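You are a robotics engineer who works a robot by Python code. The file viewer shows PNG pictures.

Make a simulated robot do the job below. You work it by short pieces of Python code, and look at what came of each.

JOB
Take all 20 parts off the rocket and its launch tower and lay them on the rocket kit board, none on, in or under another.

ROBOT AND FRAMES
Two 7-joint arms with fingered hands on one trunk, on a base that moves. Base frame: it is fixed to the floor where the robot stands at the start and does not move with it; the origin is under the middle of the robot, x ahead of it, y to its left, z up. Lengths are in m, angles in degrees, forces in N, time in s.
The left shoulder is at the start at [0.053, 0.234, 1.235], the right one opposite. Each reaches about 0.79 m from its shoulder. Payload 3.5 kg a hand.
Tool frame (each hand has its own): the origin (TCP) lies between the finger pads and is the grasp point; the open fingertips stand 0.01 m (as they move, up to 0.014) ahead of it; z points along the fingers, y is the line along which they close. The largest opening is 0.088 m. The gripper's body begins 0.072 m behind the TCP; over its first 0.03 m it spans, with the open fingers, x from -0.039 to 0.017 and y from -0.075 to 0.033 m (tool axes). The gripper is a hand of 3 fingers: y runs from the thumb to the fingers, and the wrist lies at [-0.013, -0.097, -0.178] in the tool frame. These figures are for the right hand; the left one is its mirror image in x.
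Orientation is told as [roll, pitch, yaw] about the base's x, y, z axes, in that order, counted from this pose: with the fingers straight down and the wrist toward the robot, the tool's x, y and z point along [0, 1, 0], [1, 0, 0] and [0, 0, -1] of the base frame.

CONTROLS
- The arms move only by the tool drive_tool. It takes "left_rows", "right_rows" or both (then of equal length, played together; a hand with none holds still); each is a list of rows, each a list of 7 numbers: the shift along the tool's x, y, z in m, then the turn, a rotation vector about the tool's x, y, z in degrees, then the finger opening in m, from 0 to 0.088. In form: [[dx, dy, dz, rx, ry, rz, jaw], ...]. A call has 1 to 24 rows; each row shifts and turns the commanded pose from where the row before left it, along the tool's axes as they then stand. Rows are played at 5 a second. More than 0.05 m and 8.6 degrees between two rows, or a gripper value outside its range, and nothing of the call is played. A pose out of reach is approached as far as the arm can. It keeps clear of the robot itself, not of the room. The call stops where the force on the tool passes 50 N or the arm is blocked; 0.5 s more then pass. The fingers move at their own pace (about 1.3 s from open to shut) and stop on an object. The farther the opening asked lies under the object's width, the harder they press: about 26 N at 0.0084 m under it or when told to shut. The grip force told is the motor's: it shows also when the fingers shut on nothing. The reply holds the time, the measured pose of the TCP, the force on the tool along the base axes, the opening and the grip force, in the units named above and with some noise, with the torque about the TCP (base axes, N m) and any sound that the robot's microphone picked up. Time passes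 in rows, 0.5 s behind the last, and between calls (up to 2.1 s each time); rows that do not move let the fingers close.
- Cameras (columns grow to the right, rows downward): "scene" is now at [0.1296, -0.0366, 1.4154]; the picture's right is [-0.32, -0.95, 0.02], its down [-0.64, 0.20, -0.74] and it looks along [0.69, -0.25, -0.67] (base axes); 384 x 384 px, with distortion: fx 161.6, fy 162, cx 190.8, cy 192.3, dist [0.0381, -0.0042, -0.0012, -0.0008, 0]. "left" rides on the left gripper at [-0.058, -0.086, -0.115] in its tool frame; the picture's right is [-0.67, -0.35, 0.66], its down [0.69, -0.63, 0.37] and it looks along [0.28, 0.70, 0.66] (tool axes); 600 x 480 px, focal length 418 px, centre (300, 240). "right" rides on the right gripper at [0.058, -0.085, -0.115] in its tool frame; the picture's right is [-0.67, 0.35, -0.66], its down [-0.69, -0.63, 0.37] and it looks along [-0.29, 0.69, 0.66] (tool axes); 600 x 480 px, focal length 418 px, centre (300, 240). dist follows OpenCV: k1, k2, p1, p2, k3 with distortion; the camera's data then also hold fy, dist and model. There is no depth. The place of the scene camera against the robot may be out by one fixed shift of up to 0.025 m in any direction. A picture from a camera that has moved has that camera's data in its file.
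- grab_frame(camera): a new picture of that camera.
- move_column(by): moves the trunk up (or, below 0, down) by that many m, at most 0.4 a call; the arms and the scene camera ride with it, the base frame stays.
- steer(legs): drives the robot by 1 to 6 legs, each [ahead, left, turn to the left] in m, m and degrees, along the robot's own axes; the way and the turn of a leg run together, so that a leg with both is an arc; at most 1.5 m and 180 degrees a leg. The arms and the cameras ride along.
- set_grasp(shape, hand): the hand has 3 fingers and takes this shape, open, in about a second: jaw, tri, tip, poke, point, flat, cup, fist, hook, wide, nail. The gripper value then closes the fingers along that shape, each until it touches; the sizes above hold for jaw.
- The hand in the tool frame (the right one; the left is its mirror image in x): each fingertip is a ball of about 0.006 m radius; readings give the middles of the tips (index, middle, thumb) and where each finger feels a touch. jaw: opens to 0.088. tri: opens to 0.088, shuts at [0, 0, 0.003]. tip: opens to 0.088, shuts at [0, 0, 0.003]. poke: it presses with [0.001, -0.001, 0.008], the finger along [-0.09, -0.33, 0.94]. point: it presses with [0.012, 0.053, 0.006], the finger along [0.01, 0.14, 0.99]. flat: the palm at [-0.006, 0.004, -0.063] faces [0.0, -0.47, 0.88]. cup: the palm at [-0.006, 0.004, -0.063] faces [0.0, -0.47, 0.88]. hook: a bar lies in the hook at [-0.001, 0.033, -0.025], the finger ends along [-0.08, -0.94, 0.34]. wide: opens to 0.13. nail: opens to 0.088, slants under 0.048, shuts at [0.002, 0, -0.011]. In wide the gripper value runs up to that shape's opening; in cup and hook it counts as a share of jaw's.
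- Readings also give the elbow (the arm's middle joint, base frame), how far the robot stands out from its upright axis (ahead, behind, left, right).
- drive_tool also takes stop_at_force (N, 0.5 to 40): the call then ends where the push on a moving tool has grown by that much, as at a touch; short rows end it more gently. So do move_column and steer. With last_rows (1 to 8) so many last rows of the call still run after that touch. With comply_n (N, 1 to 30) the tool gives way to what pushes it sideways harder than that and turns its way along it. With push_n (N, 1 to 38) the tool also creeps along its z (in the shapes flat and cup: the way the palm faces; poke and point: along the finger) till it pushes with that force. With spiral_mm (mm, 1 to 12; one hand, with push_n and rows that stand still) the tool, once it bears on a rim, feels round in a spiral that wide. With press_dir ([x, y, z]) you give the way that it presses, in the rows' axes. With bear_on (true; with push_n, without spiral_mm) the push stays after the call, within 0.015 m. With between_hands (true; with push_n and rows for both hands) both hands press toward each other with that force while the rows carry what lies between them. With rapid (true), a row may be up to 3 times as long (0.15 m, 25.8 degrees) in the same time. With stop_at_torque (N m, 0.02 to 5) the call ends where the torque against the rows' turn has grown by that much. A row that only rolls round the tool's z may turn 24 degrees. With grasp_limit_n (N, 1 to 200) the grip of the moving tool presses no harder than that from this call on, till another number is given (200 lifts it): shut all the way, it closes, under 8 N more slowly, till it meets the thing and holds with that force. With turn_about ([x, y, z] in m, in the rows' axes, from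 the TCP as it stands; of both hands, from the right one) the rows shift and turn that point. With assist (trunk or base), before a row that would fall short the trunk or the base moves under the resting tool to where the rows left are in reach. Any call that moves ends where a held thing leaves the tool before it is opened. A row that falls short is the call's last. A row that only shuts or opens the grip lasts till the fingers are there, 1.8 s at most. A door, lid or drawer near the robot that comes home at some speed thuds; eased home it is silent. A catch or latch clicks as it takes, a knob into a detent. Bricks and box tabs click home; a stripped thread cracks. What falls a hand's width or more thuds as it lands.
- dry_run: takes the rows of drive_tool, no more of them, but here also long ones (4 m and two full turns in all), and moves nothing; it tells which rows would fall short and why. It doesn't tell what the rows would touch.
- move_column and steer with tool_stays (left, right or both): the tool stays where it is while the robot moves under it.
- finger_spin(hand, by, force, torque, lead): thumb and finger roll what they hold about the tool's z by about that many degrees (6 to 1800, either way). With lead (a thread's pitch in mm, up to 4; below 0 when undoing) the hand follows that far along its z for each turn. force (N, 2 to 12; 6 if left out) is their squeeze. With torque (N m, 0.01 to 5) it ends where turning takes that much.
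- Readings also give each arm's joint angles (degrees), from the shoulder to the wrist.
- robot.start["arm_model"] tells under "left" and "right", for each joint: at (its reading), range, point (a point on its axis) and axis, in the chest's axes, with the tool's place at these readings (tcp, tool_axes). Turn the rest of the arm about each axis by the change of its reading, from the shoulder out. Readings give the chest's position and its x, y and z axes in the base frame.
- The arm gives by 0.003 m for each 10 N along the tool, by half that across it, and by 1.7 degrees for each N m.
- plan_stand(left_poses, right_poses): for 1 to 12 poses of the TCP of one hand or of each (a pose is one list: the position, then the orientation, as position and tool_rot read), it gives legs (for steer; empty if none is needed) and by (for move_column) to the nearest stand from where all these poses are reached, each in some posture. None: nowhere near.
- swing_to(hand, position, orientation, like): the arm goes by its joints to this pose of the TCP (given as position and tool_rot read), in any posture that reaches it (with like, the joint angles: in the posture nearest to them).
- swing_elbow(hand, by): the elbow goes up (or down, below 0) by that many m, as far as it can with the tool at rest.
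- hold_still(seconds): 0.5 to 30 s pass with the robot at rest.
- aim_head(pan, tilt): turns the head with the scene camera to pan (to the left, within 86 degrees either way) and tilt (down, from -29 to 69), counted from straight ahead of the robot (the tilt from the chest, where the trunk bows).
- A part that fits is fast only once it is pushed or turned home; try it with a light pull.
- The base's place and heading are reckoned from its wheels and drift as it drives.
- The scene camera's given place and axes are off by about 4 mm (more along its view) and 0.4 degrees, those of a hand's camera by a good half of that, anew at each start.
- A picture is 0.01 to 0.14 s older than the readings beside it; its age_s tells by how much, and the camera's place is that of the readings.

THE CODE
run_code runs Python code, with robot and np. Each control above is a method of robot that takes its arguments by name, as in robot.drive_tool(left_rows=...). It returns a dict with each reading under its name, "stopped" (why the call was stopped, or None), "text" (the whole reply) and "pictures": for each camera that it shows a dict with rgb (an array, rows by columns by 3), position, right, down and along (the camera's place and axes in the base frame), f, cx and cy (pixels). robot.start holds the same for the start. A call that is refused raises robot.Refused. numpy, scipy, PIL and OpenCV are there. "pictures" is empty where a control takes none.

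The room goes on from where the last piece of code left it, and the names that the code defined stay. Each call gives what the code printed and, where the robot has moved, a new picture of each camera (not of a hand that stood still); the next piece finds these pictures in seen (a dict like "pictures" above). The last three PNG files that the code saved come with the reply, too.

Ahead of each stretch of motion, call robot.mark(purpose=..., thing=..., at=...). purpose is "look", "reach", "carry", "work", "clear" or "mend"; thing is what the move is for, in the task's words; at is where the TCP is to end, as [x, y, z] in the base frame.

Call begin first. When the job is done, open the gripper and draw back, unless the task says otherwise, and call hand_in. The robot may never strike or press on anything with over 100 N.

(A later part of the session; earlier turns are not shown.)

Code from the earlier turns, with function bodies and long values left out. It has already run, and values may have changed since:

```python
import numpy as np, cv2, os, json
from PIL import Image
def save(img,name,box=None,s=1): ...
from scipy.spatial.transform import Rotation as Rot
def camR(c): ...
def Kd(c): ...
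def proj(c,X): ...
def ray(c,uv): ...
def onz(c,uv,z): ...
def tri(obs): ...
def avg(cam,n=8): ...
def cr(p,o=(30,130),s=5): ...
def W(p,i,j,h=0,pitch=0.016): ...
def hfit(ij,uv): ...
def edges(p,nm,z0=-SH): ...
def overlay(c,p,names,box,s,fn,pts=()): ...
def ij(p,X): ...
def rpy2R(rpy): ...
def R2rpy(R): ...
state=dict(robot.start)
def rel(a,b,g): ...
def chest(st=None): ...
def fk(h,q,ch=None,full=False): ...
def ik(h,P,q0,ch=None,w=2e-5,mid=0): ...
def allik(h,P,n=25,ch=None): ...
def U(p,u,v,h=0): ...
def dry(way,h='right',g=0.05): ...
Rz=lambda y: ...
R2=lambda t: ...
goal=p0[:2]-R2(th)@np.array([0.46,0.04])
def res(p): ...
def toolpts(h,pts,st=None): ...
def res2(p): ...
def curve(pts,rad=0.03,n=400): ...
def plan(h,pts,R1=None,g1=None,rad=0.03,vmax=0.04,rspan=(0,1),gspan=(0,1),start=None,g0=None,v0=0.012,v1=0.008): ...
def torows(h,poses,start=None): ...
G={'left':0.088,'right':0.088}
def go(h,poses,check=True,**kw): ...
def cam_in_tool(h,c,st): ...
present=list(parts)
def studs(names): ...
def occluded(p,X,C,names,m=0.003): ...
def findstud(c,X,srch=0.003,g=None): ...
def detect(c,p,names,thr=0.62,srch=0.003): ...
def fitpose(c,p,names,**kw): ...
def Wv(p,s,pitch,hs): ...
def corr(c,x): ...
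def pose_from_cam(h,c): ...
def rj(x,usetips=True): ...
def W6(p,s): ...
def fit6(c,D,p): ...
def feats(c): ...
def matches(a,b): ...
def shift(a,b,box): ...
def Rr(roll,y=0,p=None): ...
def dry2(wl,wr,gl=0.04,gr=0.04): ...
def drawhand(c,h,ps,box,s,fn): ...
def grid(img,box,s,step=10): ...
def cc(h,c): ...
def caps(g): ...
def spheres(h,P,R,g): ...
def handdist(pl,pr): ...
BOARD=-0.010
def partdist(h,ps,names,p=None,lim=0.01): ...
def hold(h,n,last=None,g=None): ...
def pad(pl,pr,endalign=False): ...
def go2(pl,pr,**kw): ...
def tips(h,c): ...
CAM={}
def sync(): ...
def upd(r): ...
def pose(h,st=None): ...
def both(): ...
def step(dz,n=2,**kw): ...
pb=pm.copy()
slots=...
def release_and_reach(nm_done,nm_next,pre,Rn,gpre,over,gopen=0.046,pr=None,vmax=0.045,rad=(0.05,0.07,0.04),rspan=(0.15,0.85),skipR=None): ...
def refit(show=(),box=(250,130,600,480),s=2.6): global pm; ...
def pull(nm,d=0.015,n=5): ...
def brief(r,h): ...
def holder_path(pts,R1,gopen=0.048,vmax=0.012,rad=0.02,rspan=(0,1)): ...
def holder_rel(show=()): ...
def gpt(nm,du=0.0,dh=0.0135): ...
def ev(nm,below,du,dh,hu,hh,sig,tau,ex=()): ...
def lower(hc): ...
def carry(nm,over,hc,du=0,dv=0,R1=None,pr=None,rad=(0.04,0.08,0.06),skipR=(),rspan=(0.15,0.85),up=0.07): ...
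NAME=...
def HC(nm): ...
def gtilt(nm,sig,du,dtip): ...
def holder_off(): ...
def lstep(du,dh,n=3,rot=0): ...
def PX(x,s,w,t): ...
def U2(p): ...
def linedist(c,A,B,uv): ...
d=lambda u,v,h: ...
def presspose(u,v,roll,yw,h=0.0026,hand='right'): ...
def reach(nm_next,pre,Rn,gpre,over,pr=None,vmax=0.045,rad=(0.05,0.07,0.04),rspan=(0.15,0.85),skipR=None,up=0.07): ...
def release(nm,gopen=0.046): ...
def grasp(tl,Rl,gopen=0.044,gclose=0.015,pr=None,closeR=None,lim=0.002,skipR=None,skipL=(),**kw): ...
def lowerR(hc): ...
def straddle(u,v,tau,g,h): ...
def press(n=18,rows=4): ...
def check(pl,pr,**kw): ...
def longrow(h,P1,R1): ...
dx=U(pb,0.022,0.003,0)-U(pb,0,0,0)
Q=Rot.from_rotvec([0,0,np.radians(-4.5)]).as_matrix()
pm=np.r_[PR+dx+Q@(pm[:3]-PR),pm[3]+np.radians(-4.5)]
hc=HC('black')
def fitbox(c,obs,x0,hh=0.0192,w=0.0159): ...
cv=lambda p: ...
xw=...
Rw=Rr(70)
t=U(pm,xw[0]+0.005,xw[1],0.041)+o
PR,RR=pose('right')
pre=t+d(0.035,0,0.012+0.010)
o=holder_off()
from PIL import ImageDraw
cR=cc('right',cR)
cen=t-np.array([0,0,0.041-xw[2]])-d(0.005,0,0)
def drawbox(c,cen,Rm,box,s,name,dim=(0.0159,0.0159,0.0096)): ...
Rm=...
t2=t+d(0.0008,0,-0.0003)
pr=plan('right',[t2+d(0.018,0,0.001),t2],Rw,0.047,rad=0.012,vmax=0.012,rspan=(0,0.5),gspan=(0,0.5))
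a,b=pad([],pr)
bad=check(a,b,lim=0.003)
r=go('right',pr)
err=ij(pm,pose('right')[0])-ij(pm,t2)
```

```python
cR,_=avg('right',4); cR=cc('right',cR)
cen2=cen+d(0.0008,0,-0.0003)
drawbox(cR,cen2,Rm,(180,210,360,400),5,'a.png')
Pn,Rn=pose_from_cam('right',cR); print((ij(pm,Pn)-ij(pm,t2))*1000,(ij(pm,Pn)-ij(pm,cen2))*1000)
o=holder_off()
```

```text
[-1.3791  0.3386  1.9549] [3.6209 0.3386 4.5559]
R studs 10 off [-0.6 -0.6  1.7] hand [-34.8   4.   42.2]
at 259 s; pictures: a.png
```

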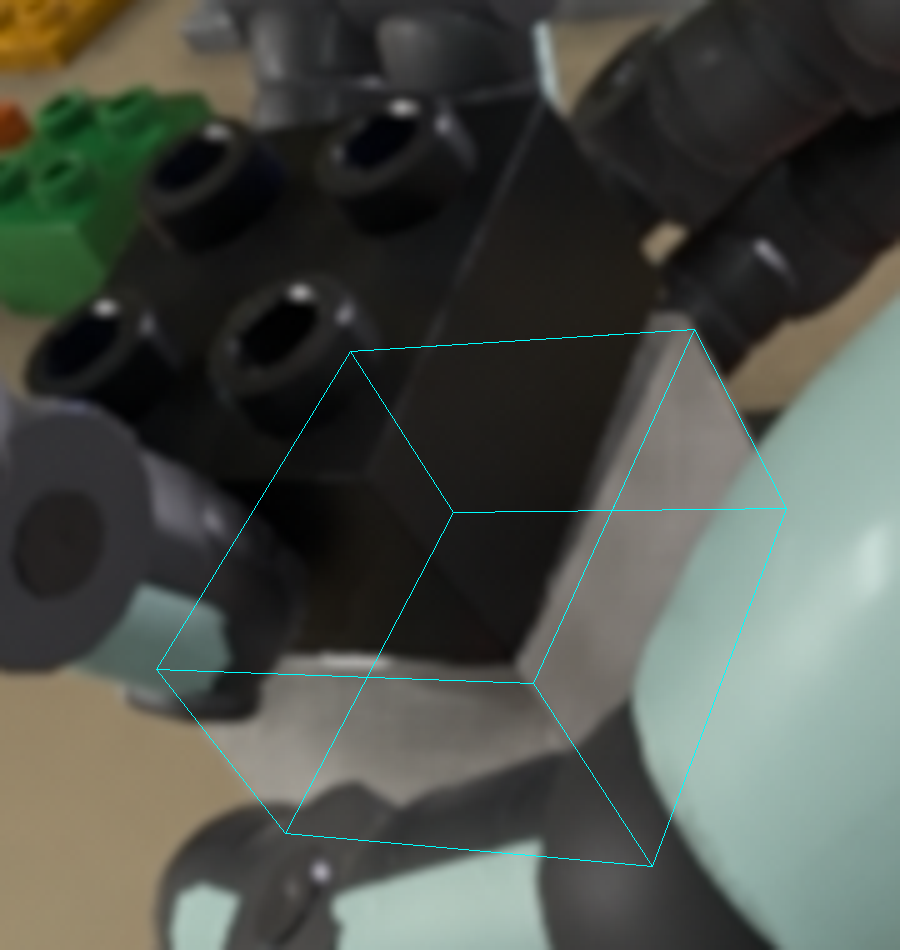

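```python
r=upd(robot.drive_tool(right_rows=[[0]*6+[0.018]])); G['right']=0.018; brief(r,'right'); brief(r,'left')
r=pull('black brick',0.013,5)
save(CAM['right']['rgb'],'b.png',(130,150,400,440),3.2)
```

```text
R t=259.8 uvh=[-35.2   3.3  44. ] rd[-1.7  1.  -2.5] rpy=[70.1 -0.5  1.4] F=[-0.66, 0.29, 0.08] gap=0.0238 grip=22.9 touch=[[6.0, 16.0, 3.0], [-10.0, 16.0, 4.0], [-0.0, -16.0, 2.0]]
L t=259.8 uvh=[-36.4   2.5  66.2] rd[-0.8 -0.7 -0.2] rpy=[-0.3 -7.6  1.1] F=[0.51, -0.13, 0.18] gap=0.0221 grip=21.9 touch=[[-5.0, 15.0, 3.0], [9.0, 15.0, 4.0], [0.0, -16.0, 2.0]]
L t=261.9 uvh=[-38.3   0.7  80.9] rd[-0.1 -1.4 -1.7] rpy=[-0.2 -7.6  1.1] F=[-0.6, -0.8, -0.1] gap=0.0221 grip=22.3 touch=[[-5.0, 15.0, 4.0], [10.0, 15.0, 3.0], [-0.0, -16.0, 3.0]]
R t=261.9 uvh=[-35.3   3.5  44.2] rd[-1.6  1.  -2.5] rpy=[70.1 -0.5  1.5] F=[-0.1, 0.2, 0.0] gap=0.0245 grip=20.1 touch=[[4.0, 15.0, 3.0], [-9.0, 17.0, 3.0], [0.0, -16.0, 2.0]]
at 262 s; pictures: scene, right, left, b.png
```

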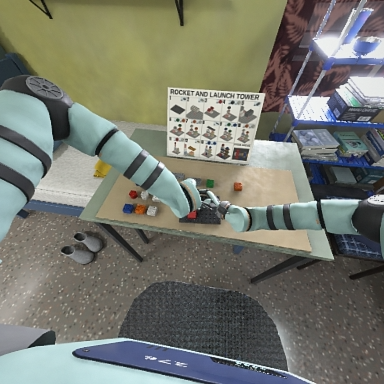

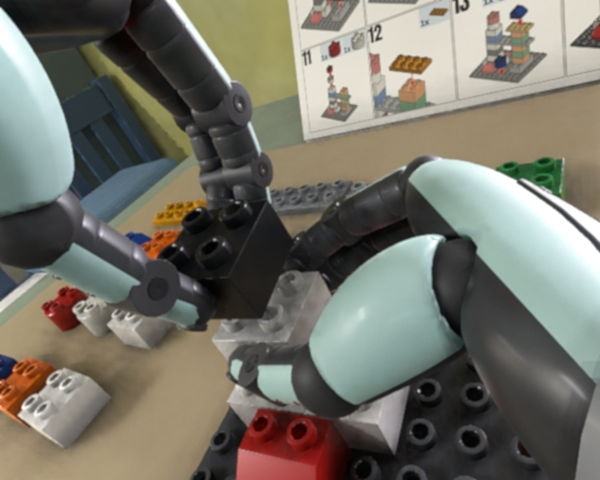

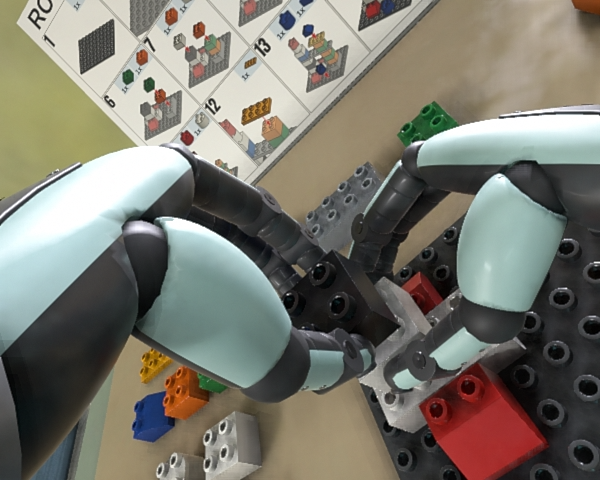

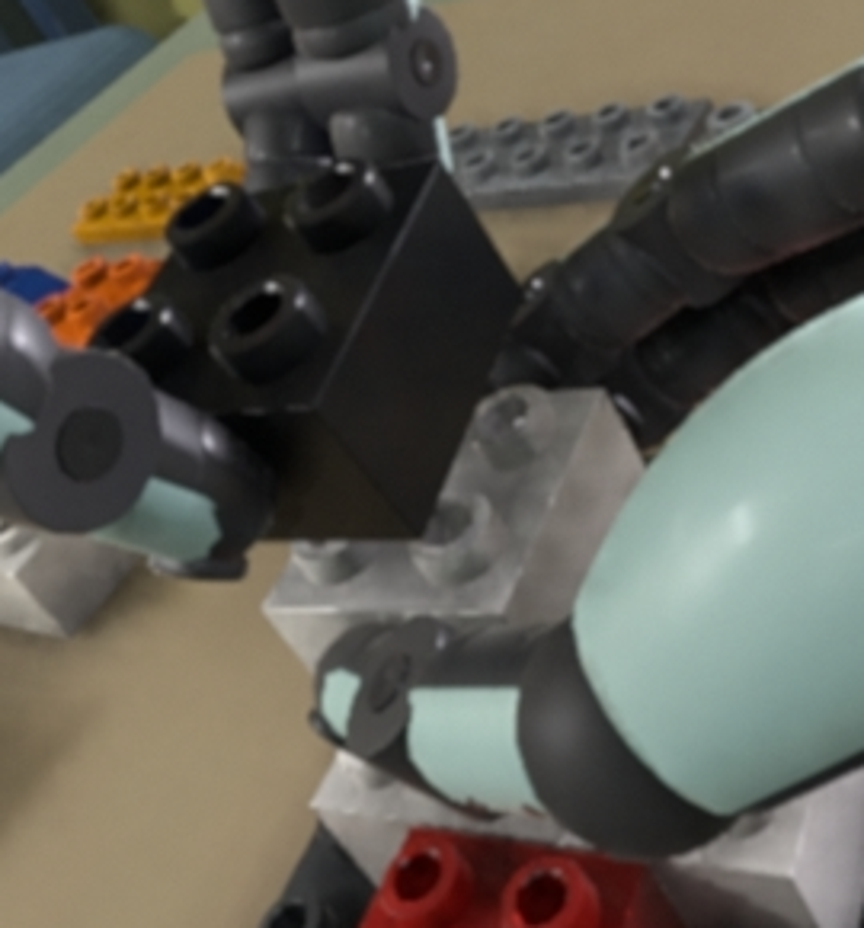

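```python
slots['black']=(-0.04,0.195); slots['white1']=(0.212,0.125)
Pl,Rl=pose('left'); Pr,Rr_=pose('right')
tl=U(pb,-0.04,0.195,hc+0.007); tr=U(pb,0.216,0.125,0.0055+0.007)
robot.mark(purpose='carry',thing='black brick (left hand) and white brick (right hand)',at=list(tl-[0,0,0.007]))
pl=plan('left',[Pl+d(-0.008,0,0.03),tl+[0,0,0.09],tl],Rr(0,0,pb),rad=[0.022,0.06],vmax=0.04,rspan=(0.1,0.8))
pr=plan('right',[Pr+d(0.06,0,0.012),tr+[0,0,0.055],tr],Rr(65,0,pb),rad=[0.04,0.04],vmax=0.04,rspan=(0.3,0.85))
a,b=pad(pl,pr); bad=check(a,b,lim=0.004); print(len(pl),len(pr),bad); assert not bad
print([(ij(pb,p[0])*1000).round(0).tolist() for p in pr])
r=go2(pl,pr)
r=lower(hc)
r=lowerR(0.0055)
```

```text
11 12 []
[[-21.0, -5.0, 47.0], [1.0, -3.0, 51.0], [32.0, 6.0, 56.0], [65.0, 24.0, 59.0], [96.0, 45.0, 60.0], [127.0, 66.0, 62.0], [158.0, 86.0, 64.0], [188.0, 106.0, 66.0], [210.0, 121.0, 55.0], [216.0, 125.0, 34.0], [216.0, 125.0, 20.0], [216.0, 125.0, 12.0]]
L t=265.1 uvh=[-21.8 203.2   9.7] rd[-1.1 -0.9  0.3] rpy=[ 0.3  0.  -5.6] F=[0.2, 0.0, 0.5] gap=0.0226 grip=23.6 touch=[[-5.0, 15.0, 4.0], [10.0, 16.0, 3.0], [0.0, -16.0, 3.0]]
R t=265.1 uvh=[225.1 109.6  10.8] rd[-1.  -1.2 -1.2] rpy=[64.8  0.1 -5.6] F=[-0.7, -0.2, -0.7] gap=0.0245 grip=19.5 touch=[[5.0, 16.0, 4.0], [-9.0, 16.0, 3.0], [0.0, -16.0, 1.0]]
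L t=266.4 uvh=[-22.4 204.5   5.1] rd[-0.1 -1.5 -1.7] rpy=[ 0.2  0.1 -5.4] F=[-0.7, 1.1, -0.1] gap=0.0198 grip=23.6 touch=[[-5.0, 16.0, 3.0], [12.0, 14.0, 8.0], [-1.0, -16.0, 2.0]] stopped in row 4 (left hand): the force on the tool changed by as much
R t=267.7 uvh=[224.3 109.8   6.1] rd[-2.1 -0.9 -1.3] rpy=[64.9 -0.  -5.7] F=[0.5, 0.4, 0.7] gap=0.0245 grip=20.6 touch=[[4.0, 14.0, 3.0], [-9.0, 16.0, 4.0], [0.0, -16.0, 2.0]] stopped in row 4 (right hand): the force on the tool changed by as muc
at 268 s; pictures: scene, right, left
```

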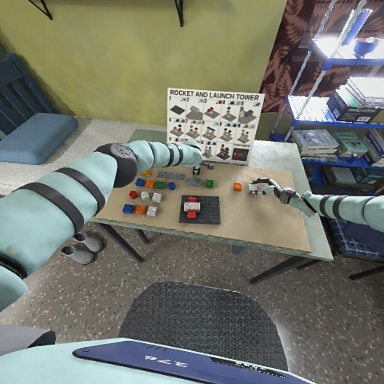

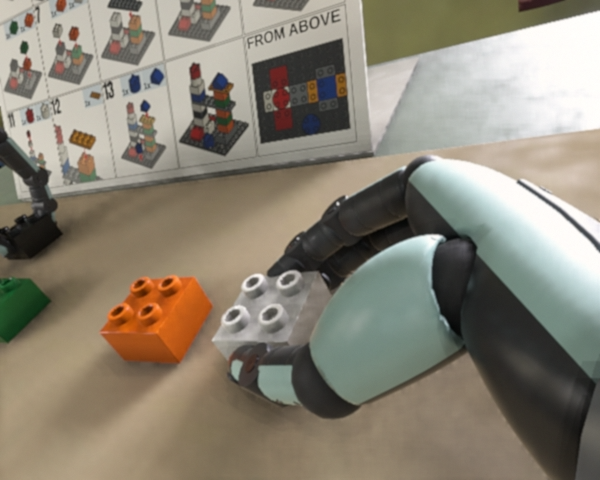

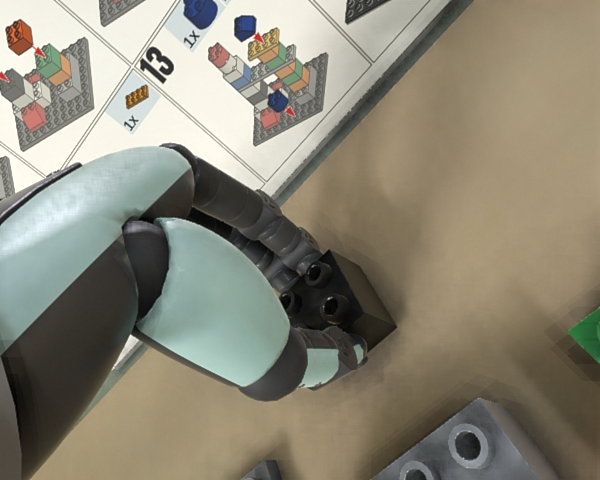

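```python
robot.mark(purpose='clear',thing='black brick and white brick',at=list(pose('left')[0]))
r=upd(robot.drive_tool(left_rows=[[0]*6+[0.046]],right_rows=[[0]*6+[0.048]])); G['left']=0.046; G['right']=0.048
NAME.update({'red slope back':'rear red slope','red slope front':'front red slope','white 2x4':'white 2x4 brick'})
Ps,Rs=straddle(0.032,0,30,0.084,0.013)
PR,RR=pose('right')
pr=plan('right',[PR+[0,0,0.052],Ps+d(0.012,0,0.04),Ps],Rs,0.084,rad=[0.035,0.03],vmax=0.035,rspan=(0.2,0.8),gspan=(0.2,0.7))
Rl=Rr(0,-90); tl=U(pm,-0.032,0.030,0.0102)
r=reach('rear red slope',tl+[0,0,0.036],Rl,0.043,[U(pm,-0.034,0.036,0.095)],pr=pr,up=0.075,rad=(0.05,0.04),rspan=(0.2,0.93),skipR=())
c=refit(show=['white 2x4','red slope front','red slope back']); o=holder_off()
PR,RR=pose('right'); print([(ij(pm,PR-o+RR@np.array(t))*1000).round(1) for t in state['right_fingertips']])
```

```text
15 []
L t=273.5 uvh=[-31.7  30.1  47.1] rd[-1.1 -1.9 -0.5] rpy=[ -0.   -0.1 -90. ] F=[0.8, -0.2, -0.5] gap=0.043 grip=0.1
R t=273.5 uvh=[31.5  0.  18.2] rd[-1.  -1.4 -0.6] rpy=[60.  -4.9  0.1] F=[0.2, -0.4, 0.6] gap=0.0804 grip=0.1
fit 48 0.18 [-0.62  0.58  0.67] -10.12 drift [ 2.7 -5.8  1. ]
R studs 31 off [ 0.3 -0.3  0.2] hand [31.8 -0.3 17.3]
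[array([27.3, 45.3, 24.1]), array([34.4, 48.1, 12.1]), array([ 29.7, -48.1,  12.6])]
at 274 s; pictures: scene, right, left, a.png
```

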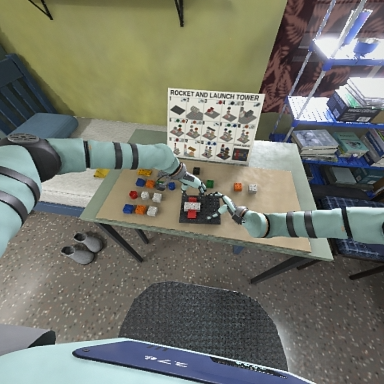

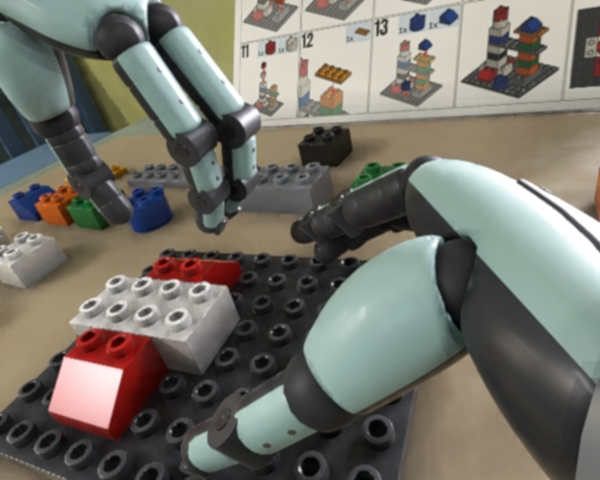

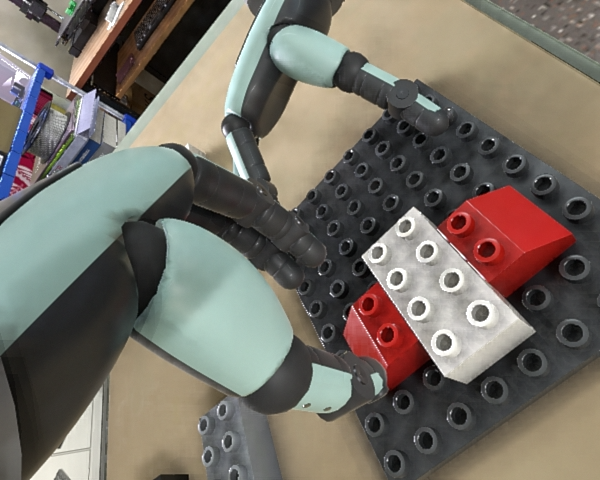

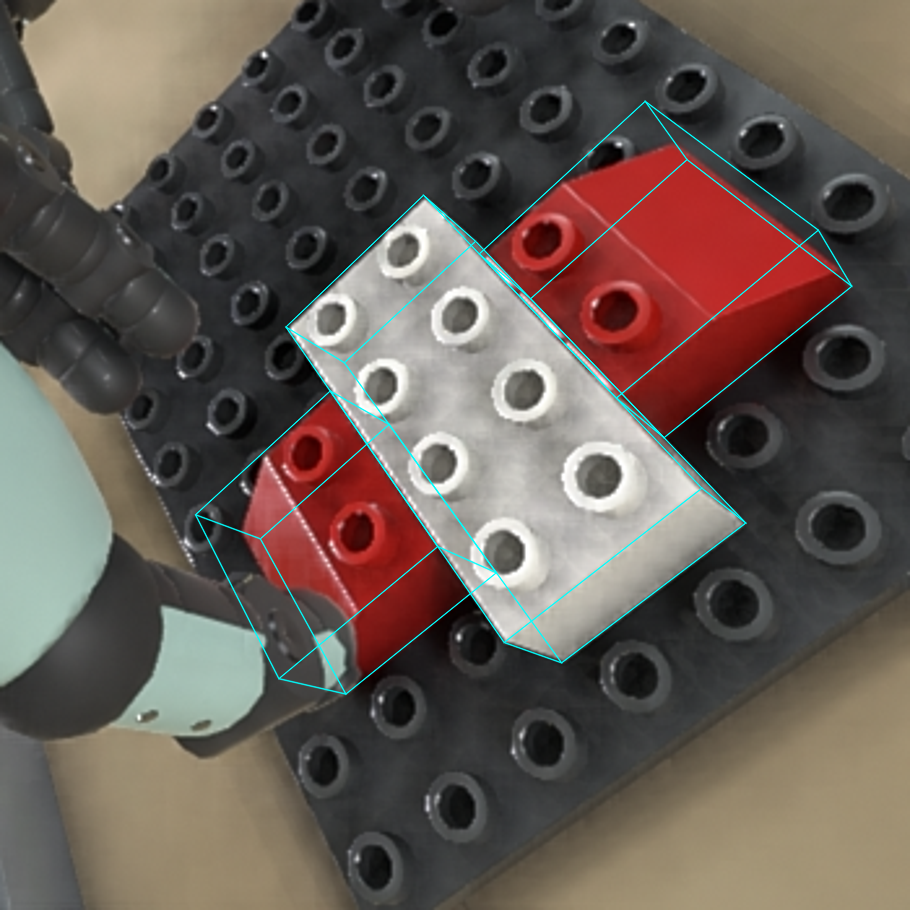

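```python
r=press(26,6)
c=refit()
Rl=Rr(0,-90); tl=U(pm,-0.032,0.030,0.0105)
robot.mark(purpose='reach',thing='rear red slope',at=list(tl))
r=grasp(tl,Rl,0.043,0.015,skipL=['red slope back'],lim=0.0005)
hc=HC('red slope back'); print(hc)
save(CAM['left']['rgb'],'a.png',(250,180,520,440),3.2)
```

```text
R t=275.2 uvh=[35.7 -1.3 -1.5] rd[-1.8  0.6 -0.1] rpy=[60.6 -6.  -0.5] F=[-0.8, -2.04, 9.16] gap=0.0816 grip=0.1
[-4.8, -5.7, 15.7] [0.59, -1.24, -0.46] [[0.0072, 0.0474, 0.0029], [-0.0021, 0.0502, 0.0022], [0.0084, -0.0458, 0.0035]]
fit 33 0.15 [ 3.11  3.09 -0.12] -5.94 drift [ 5.5 -2.4  0.9]
[(0, {'R:board': ('thumb', -4.9)}), (1, {'R:board': ('thumb', -4.9)}), (2, {'R:board': ('thumb', -4.9)}), (3, {'R:board': ('thumb', -4.9)})]
Traceback (most recent call last):
  File "code121", line 5, in <module>
    r=grasp(tl,Rl,0.043,0.015,skipL=['red slope back'],lim=0.0005)
  File "code83", line 5, in grasp
    a,b=pad(pl,pr or []); bad=[(k,x) for k,x in check(a,b,lim=lim,skipL=skipL,skipR=present if skipR is None else skipR) if set(x)-{'L:base'}]; print(bad); assert not bad
                                                                                                                                                                   ^^^^^^^
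AssertionError
at 275 s; pictures: scene, right
```

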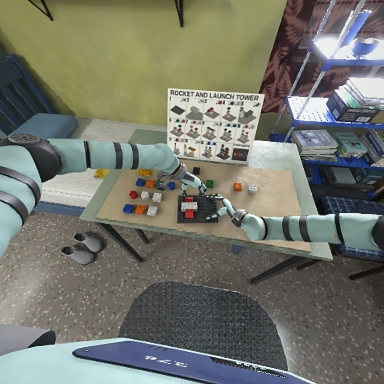

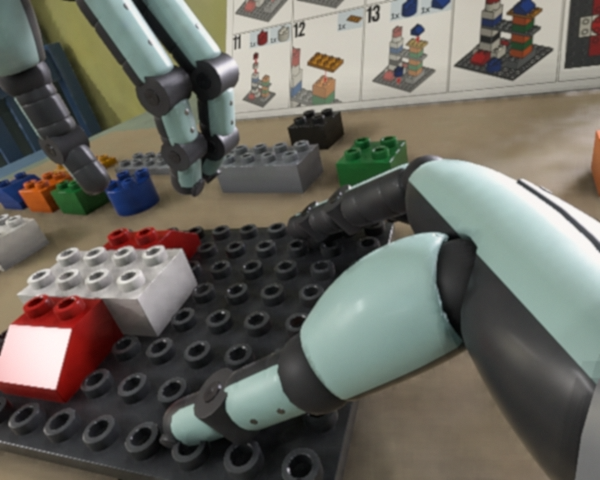

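```python
cL,r=avg('left',3); upd(r); print(r['text'][:1500])
overlay(cc('left',cL),pm,['white 2x4','red slope front','red slope back'],(200,0,600,480),2.1,'a.png')
save(avg('scene',4)[0]['rgb'],'b.png',(130,150,290,250),6)
```

```text
taken
at 275 s; pictures: a.png, b.png
```

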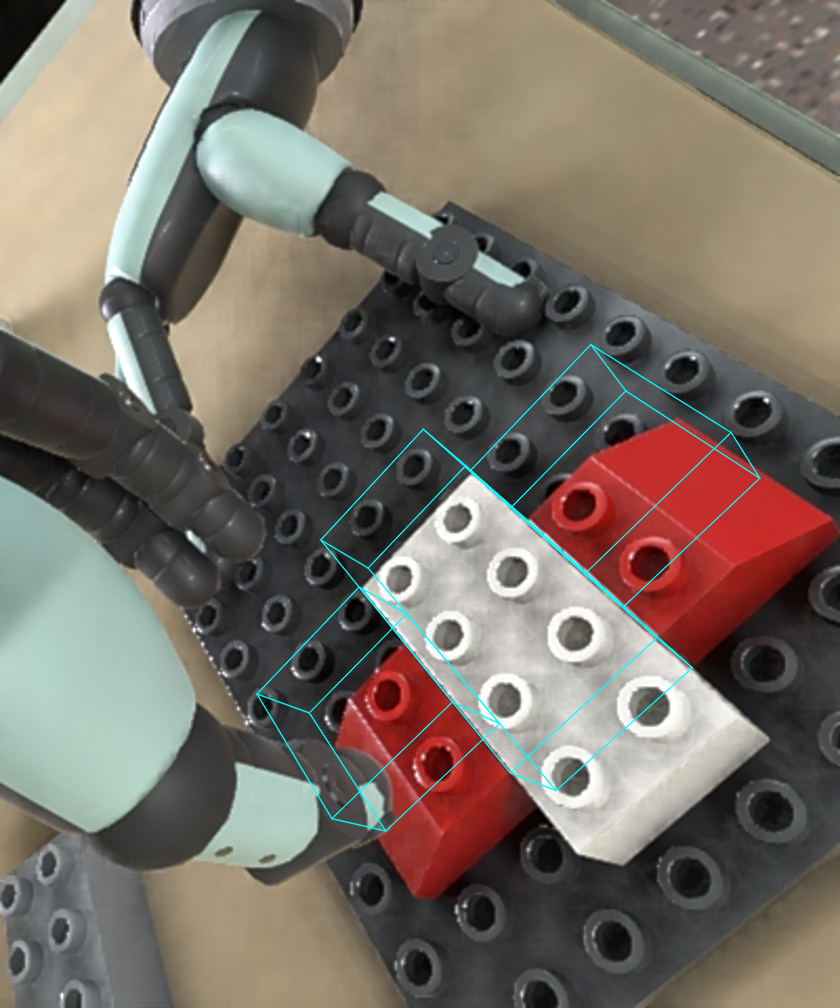

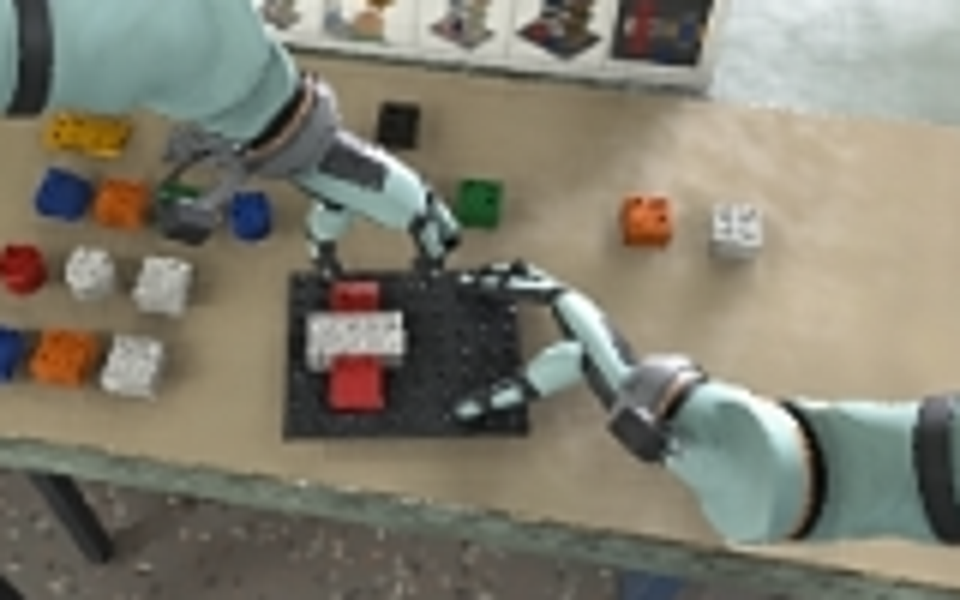

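```python
pm=np.r_[U(pm,-0.016,0,0),pm[3]]
r=upd(robot.hold_still(seconds=0.5)); brief(r,'right'); print(r['right_moment'],r['right_fingertips'])
c=refit(show=['white 2x4','red slope front','red slope back']); o=holder_off()
PR,RR=pose('right'); print([(ij(pm,PR-o+RR@np.array(t))*1000).round(1) for t in state['right_fingertips']], np.degrees(pm[3]-pb[3]))
```

```text
R t=275.8 uvh=[48.5 -5.7 -3.7] rd[-3.  -0.2 -2.4] rpy=[61.  -6.4 -4.7] F=[-0.8, -4.05, 16.98] gap=0.0809 grip=0.1
[0.76, -1.52, -0.58] [[0.0072, 0.0474, 0.0029], [-0.0007, 0.0509, 0.0026], [0.0103, -0.0435, 0.002]]
fit 44 0.06 [-0.19 -0.28 -0.09] -6.0 drift [-10.4  -5.5   0.8]
R studs 42 off [ 1.8 -0.6  0.8] hand [46.9 -4.7 -4.3]
[array([44.7, 42.2,  5.8]), array([49.1, 46. , -0.5]), array([ 36.6, -48.2,  -1.2])] 10.003216833979483
at 276 s; pictures: scene, a.png
```

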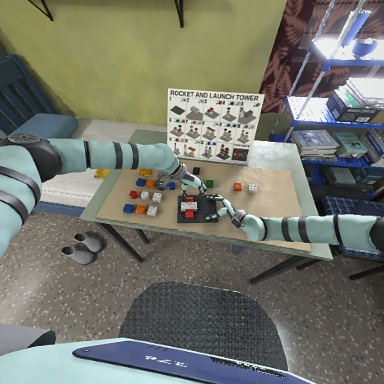

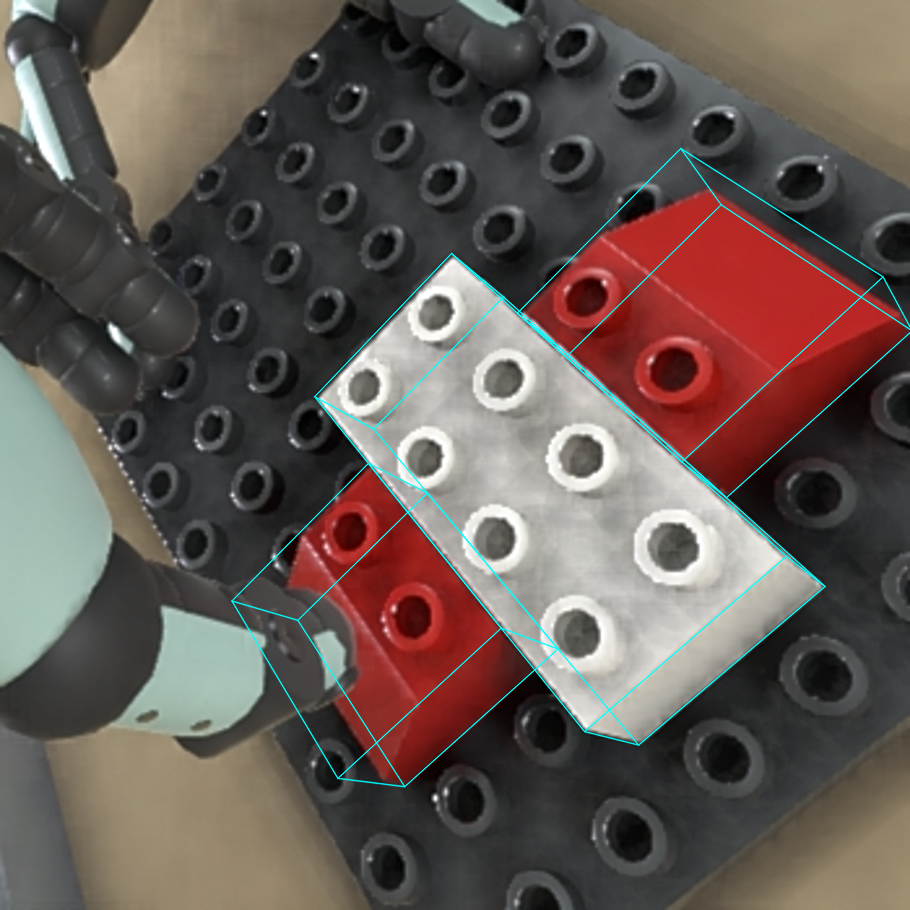

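```python
print(r['text'])
q=np.array(state['right_joint angles']); pts=fk('right',q,full=True)[2]; print([(ij(pb,x)*1000).round(0).tolist() for x in pts])
print(partdist('right',(PR-o,RR,0.084),present,lim=0.03))
N,X,rr=spheres('right',PR-o,RR,0.084)
for n in np.unique(N):
    hh=np.array([ij(pm,x)[2] for x in X[N==n]])-rr[N==n]-BOARD; k=hh.argmin(); print(n,round(hh[k]*1000,1),(ij(pm,X[N==n][k])*1000).round(0))
save(avg('right',3)[0]['rgb'],'b.png',None,1.8)
save(avg('left',3)[0]['rgb'],'a.png',(230,0,500,280),3.6)
save(avg('scene',4)[0]['rgb'],'c.png',(170,150,384,280),4.6)
```

```text
time: 275.8
left_position: [0.6121, -0.3637, 0.8677]
left_tool_rot: [0.1, 0.1, -100.4]
left_force: [-0.2, 0.4, 0.4]
left_mean force: [0.23, 0.11, -0.1]
left_moment: [0.02, 0.02, 0.0]
left_finger_gap: 0.043
left_grasp_force: 0.0
left_shape: jaw
left_fingertips: [[-0.0051, 0.0284, 0.0043], [0.0093, 0.0273, 0.004], [-0.0002, -0.0283, 0.0021]]
left_joint angles: [73.1, 43.9, -87.5, 83.3, 122.3, -43.0, -37.4]
left_elbow: [0.5312, -0.0332, 1.1653]
right_position: [0.5741, -0.4226, 0.8137]
right_tool_rot: [61.1, -6.4, -10.8]
right_force: [-7.1, -8.0, 21.1]
right_mean force: [-0.8, -4.05, 16.98]
right_still pressing with: 26
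right_moment: [0.76, -1.52, -0.58]
right_finger_gap: 0.0809
right_grasp_force: 0.1
right_shape: jaw
right_fingertips: [[0.0072, 0.0474, 0.0029], [-0.0007, 0.0509, 0.0026], [0.0103, -0.0435, 0.002]]
right_joint angles: [59.6, 37.4, -103.6, 84.7, -62.2, -35.5, -139.2]
right_elbow: [0.3171, -0.7221, 1.082]
trunk travel left (down, up): [-0.292, 0.162]
robot x, y, heading: [0.1273, -0.3041, -14.8]
stands out: [0.545, 0.262, 0.437, 0.435]
chest position: [0.1214, -0.3019, 1.2168]
chest axes: [[0.964, -0.2561, -0.0717], [0.2569, 0.9664, 0.0009], [0.069, -0.0192, 0.9974]]
head pan, tilt: [7.9, 50.0]
[[215.0, -431.0, 396.0], [279.0, -412.0, 405.0], [320.0, -340.0, 368.0], [394.0, -170.0, 264.0], [343.0, -131.0, 192.0], [204.0, -95.0, 62.0], [162.0, -63.0, 44.0]]
{'base': ('thumb', -7.5), 'board': ('thumb', -8.2)}
cam 73.1 [ 156. -111.   73.]
fing -5.0 [53. 44. -8.]
palm 10.6 [131.   5.  14.]
thumb -8.2 [ 41. -52. -11.]
wrist 21.7 [ 177. -102.   48.]
at 276 s; pictures: b.png, a.png, c.png
```

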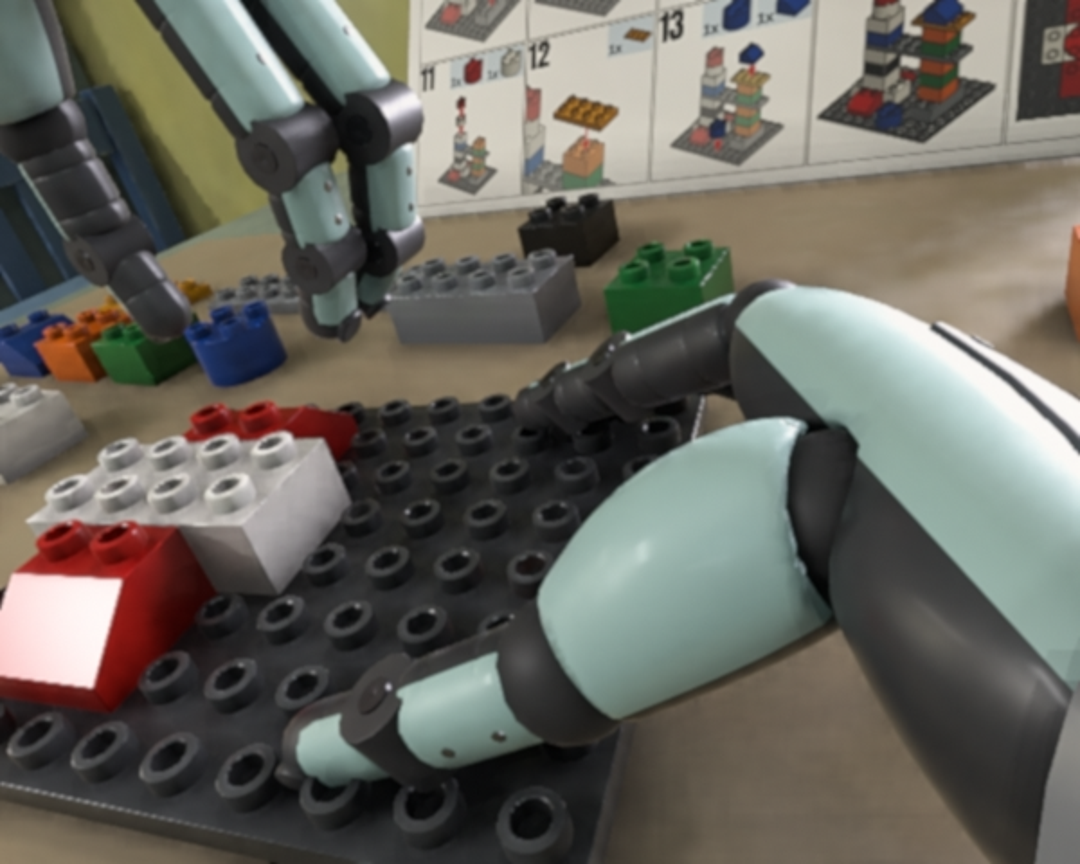

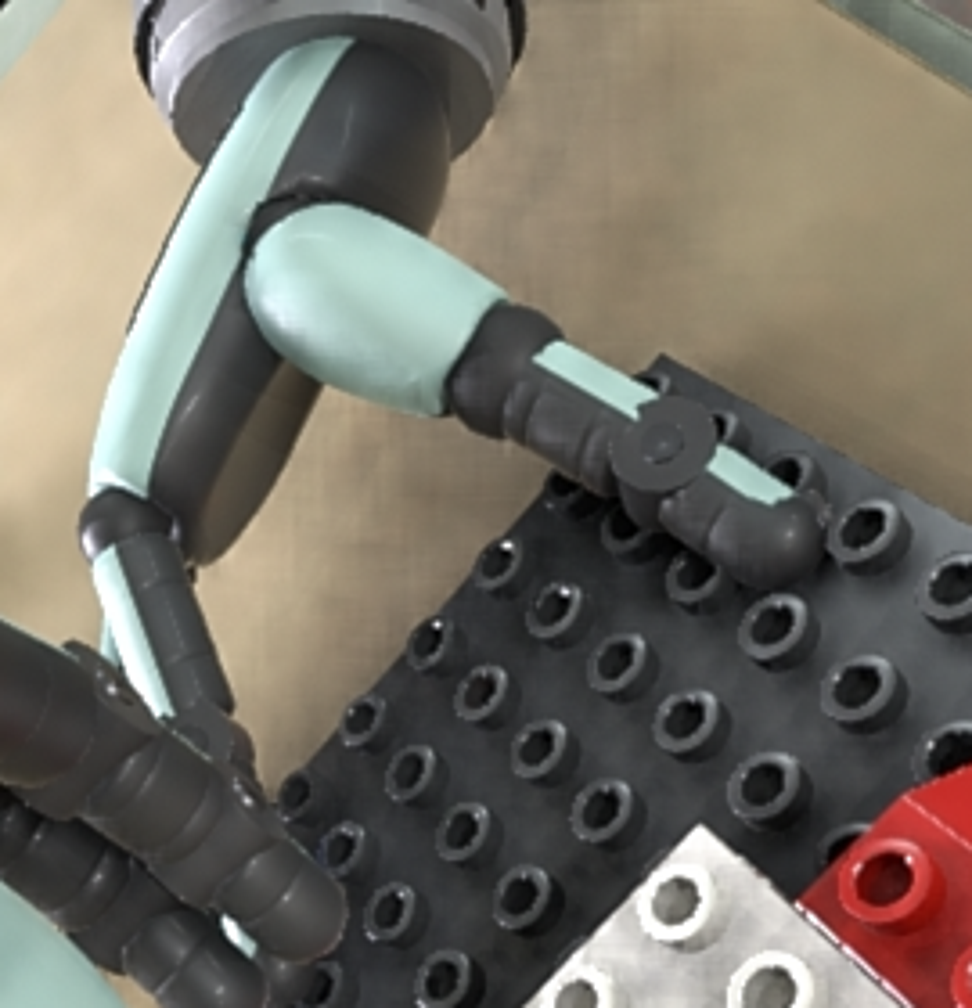

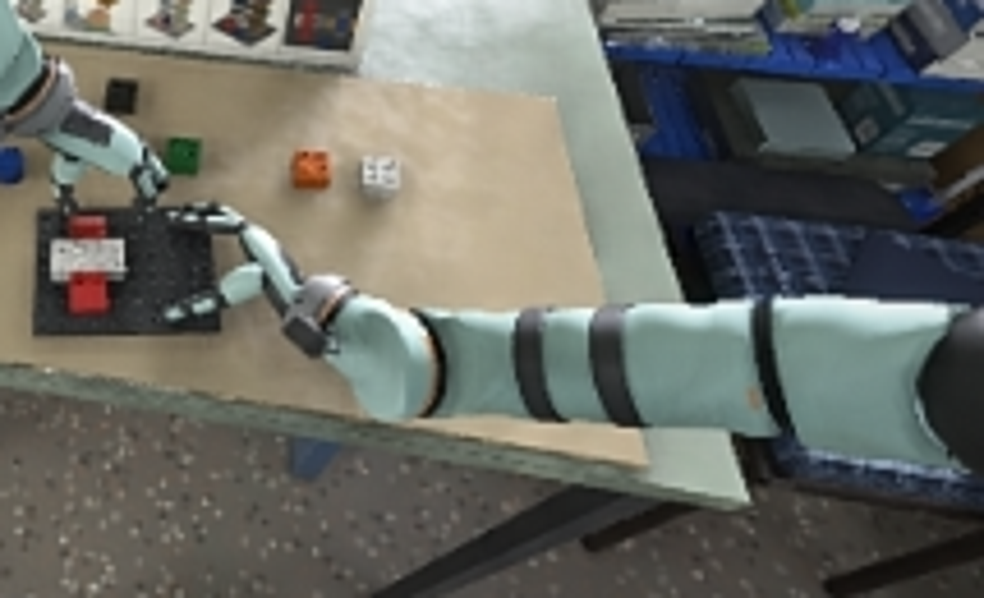

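```python
PR,RR=pose('right'); Pl,Rl=pose('left')
print(handdist((Pl,Rl,0.043),(PR+[0,0,0.034],RR,0.084)))
robot.mark(purpose='mend',thing='base plate: take a new hold',at=list(PR+[0,0,0.022]))
r=go('right',[(PR+np.array([0,0,z]),RR,0.084) for z in (0.006,0.016,0.027,0.034)])
print(r['right_force'],r['right_moment'],r['right_fingertips'])
def refit2(show=(),**kw):
    """refit with a guard against slipping by one stud: best match of several starts"""
    global pm
    c=cc('left',avg('left',3)[0]); best=[]
    for du in(-0.016,-0.008,0,0.008,0.016):
        for dv in(-0.008,0,0.008):
            try:
                q0=np.r_[U(pm,du,dv,0),pm[3]]
                q,D,e=fitpose(c,q0,present,srch=0.0055); q,D,e=fitpose(c,q,present)
                best.append((len(D)-20*e,len(D),round(e,2),q))
            except Exception as ex: pass
    best.sort(key=lambda x:-x[0]); print([(b[1],b[2],(ij(pm,b[3][:3])*1000).round(0).tolist()) for b in best[:6]])
    pm=best[0][3]; print('drift',(ij(pb,pm[:3])*1000).round(1),round(np.degrees(pm[3]-pb[3]),1))
    if show: overlay(c,pm,show,kw.get('box',(250,130,600,480)),2.6,'a.png')
    return c
c=refit2(show=present)
```

```text
{}
R t=277.1 uvh=[42.9 -6.9 19.4] rd[ 0.3 -0.4  0.8] rpy=[60.  -4.8 -4.2] F=[-0.4, -0.2, -0.2] gap=0.0795 grip=0.1
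[-0.4, -0.2, -0.2] [0.01, 0.02, 0.0] [[0.0047, 0.047, 0.0031], [-0.0093, 0.0478, 0.003], [0.0001, -0.0495, 0.001]]
[(48, np.float64(0.06), [-2.0, -7.0, 1.0]), (48, np.float64(0.14), [-2.0, -7.0, 1.0]), (45, np.float64(0.13), [-2.0, -7.0, 1.0]), (39, np.float64(0.04), [-18.0, -7.0, 1.0]), (38, np.float64(0.13), [-3.0, 9.0, 1.0]), (38, np.float64(0.16), [-3.0, 9.0, 1.0])]
drift [-11.5 -13.    2. ] 10.7
at 277 s; pictures: scene, right, a.png
```

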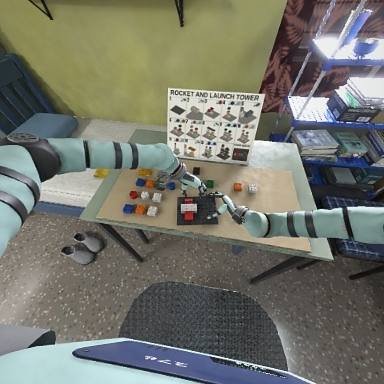

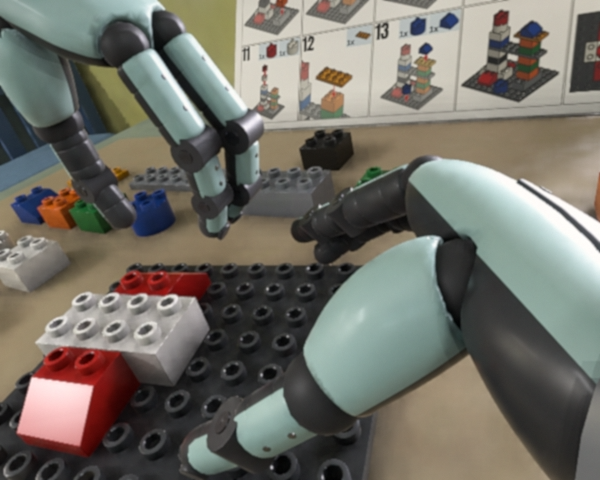

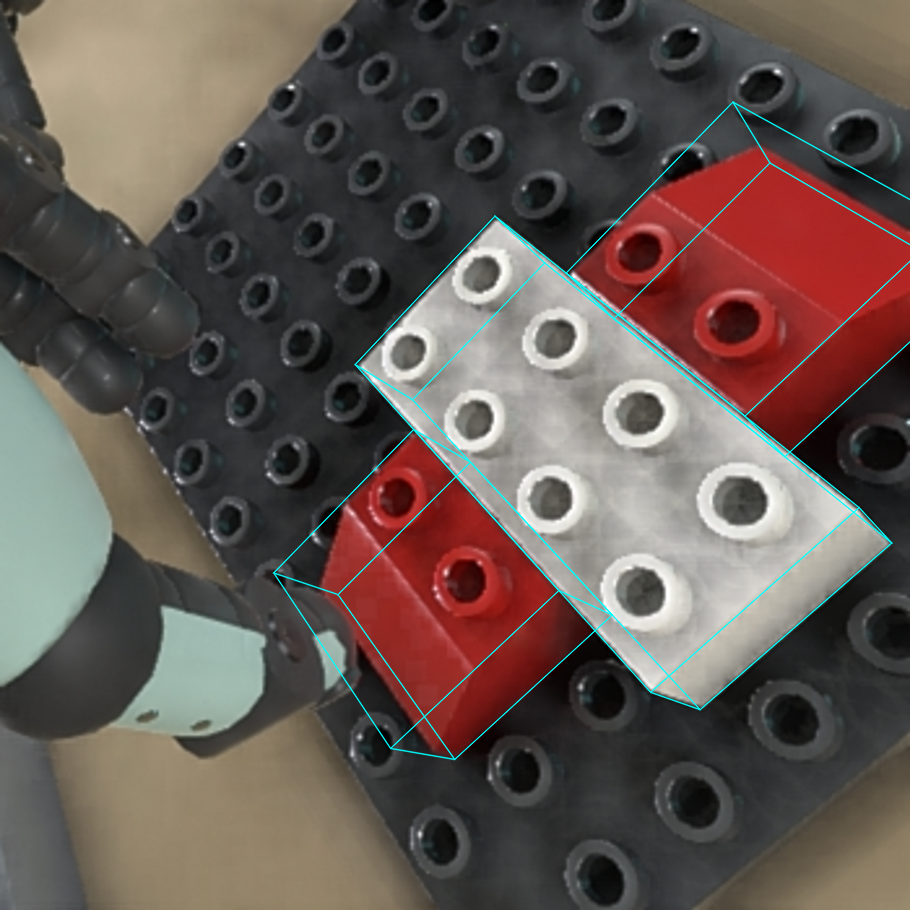

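```python
o=holder_off()
def straddle2(u,v,tau,h,m=np.array([-0.0093,0.0478,0.003]),th=np.array([0,-0.0495,0.001])):
    R=Rr(90-tau); a=R@(m-th); a/=np.linalg.norm(a); b=d(0,1,0)
    ax=np.cross(a,b); R=Rot.from_rotvec(ax/np.linalg.norm(ax)*np.arccos(a@b)).as_matrix()@R
    return U(pm,u,v,h)-R@(m+th)/2,R
Ps,Rs=straddle2(0.0325,0,30,0.0085); Ps=Ps+o
Pl,Rl=pose('left'); print(handdist((Pl,Rl,0.043),(Ps,Rs,0.084)),R2rpy(Rs).round(1))
robot.mark(purpose='mend',thing='base plate: take a new hold',at=list(Ps-[0,0,0.005]))
PR,RR=pose('right')
r=go('right',plan('right',[Ps+[0,0,0.004],Ps],Rs,0.084,rad=0.004,vmax=0.007,rspan=(0,0.75)))
o=holder_off(); PR,RR=pose('right'); tips=[ij(pm,PR-o+RR@np.array(t)) for t in state['right_fingertips']]; print((np.array(tips)*1000).round(1))
save(CAM['right']['rgb'],'b.png',(100,180,450,480),2.8)
```

```text
R studs 35 off [ 0.3 -1.7 -2.1] hand [45.   1.4 20.3]
{'Lfing-Rfing': 14.6} [59.9 -5.3 -3.5]
R t=278.0 uvh=[34.8  0.4 11.7] rd[-3.5 -0.7  0.3] rpy=[60.  -5.1  1.7] F=[-0.6, -0.7, -0.2] gap=0.0792 grip=0.0
R studs 33 off [ 2.2 -0.9 -1.5] hand [32.6  1.3 13.2]
[[ 26.1  47.7  19.9]
 [ 33.2  49.8   7.9]
 [ 32.9 -46.1   8.3]]
at 278 s; pictures: scene, right, b.png
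```

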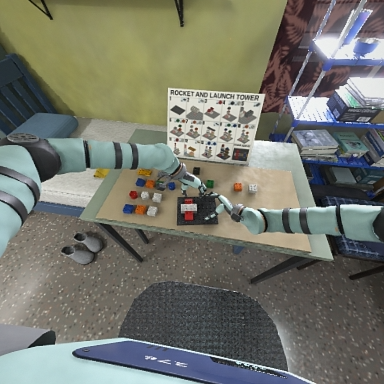

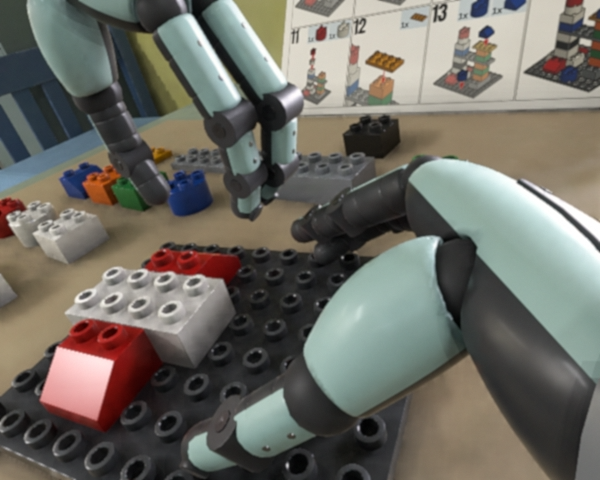

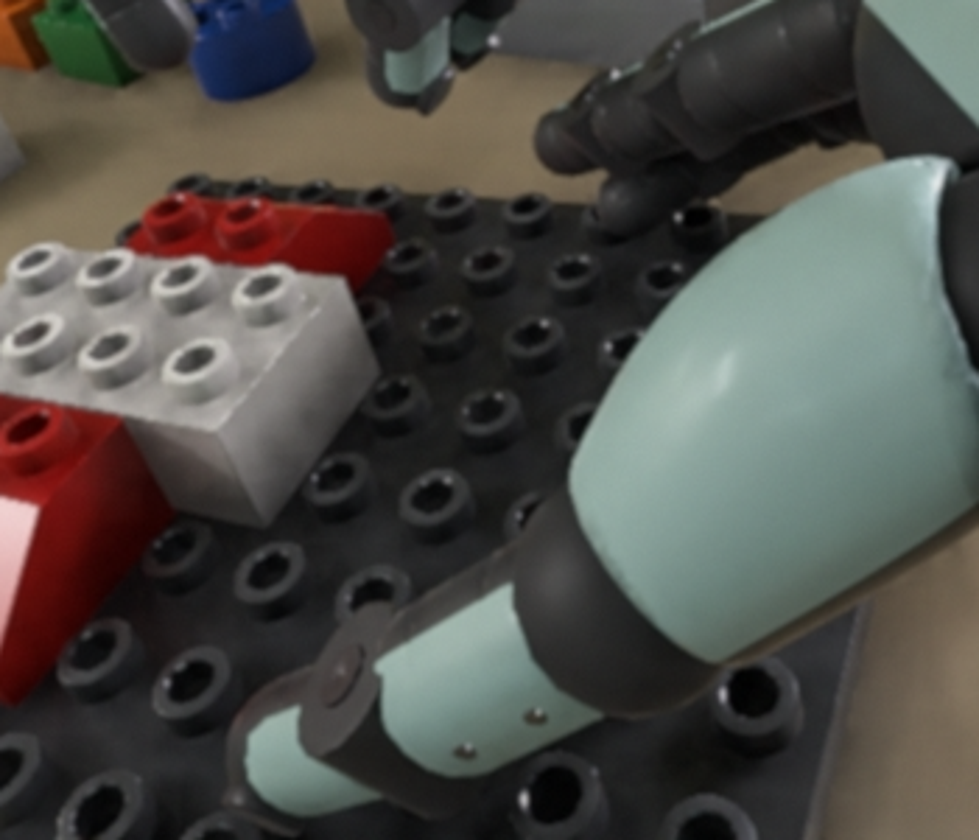

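```python
PR,RR=pose('right')
ps=[(PR+d(-0.0005,-0.0018,0)+np.array([0,0,-z]),RR,0.084) for z in (0.002,0.004,0.006,0.008,0.010,0.012)]
r=go('right',ps,stop_at_force=6.0); print(r['right_moment'],r['right_fingertips'])
assert r['stopped']
PR,RR=pose('right'); ang=-8.0
Q=Rot.from_rotvec([0,0,np.radians(ang)]).as_matrix()
goal=U(pb,0.002,-0.002,0); dx=goal-(PR+Q@(pm[:3]-PR)); dx[2]=0; print((ij(pb,pb[:3]+dx)*1000).round(1))
robot.mark(purpose='mend',thing='base plate: draw it back to its place',at=list(PR+dx))
ps=[(PR+dx*f,Rot.from_rotvec([0,0,np.radians(ang*f)]).as_matrix()@RR,0.084) for f in (0.1,0.3,0.55,0.8,1.0)]
Pl,Rl=pose('left'); print([handdist((Pl,Rl,0.043),p) for p in ps])
r=upd(robot.drive_tool(right_rows=torows('right',ps),push_n=11,press_dir=[float(x) for x in RR.T@np.array([0,0,-1.])],bear_on=True)); brief(r,'right'); print(r['right_moment'],r['right_fingertips'])
pm=np.r_[PR+dx+Q@(pm[:3]-PR),pm[3]+np.radians(ang*0.7)]
c=refit2(show=present)
```

```text
R t=279.7 uvh=[33.  -1.1  2.5] rd[ 0.1  0.2 -0.5] rpy=[60.7 -5.   1.5] F=[0.3, -4.3, 6.2] gap=0.0806 grip=0.0
[0.72, 0.2, -0.18] [[0.0047, 0.047, 0.0031], [-0.0083, 0.0488, 0.003], [0.0051, -0.0461, 0.0032]]
Traceback (most recent call last):
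  File "code127", line 4, in <module>
    assert r['stopped']
           ~^^^^^^^^^^^
AssertionError
at 280 s; pictures: scene, right
```

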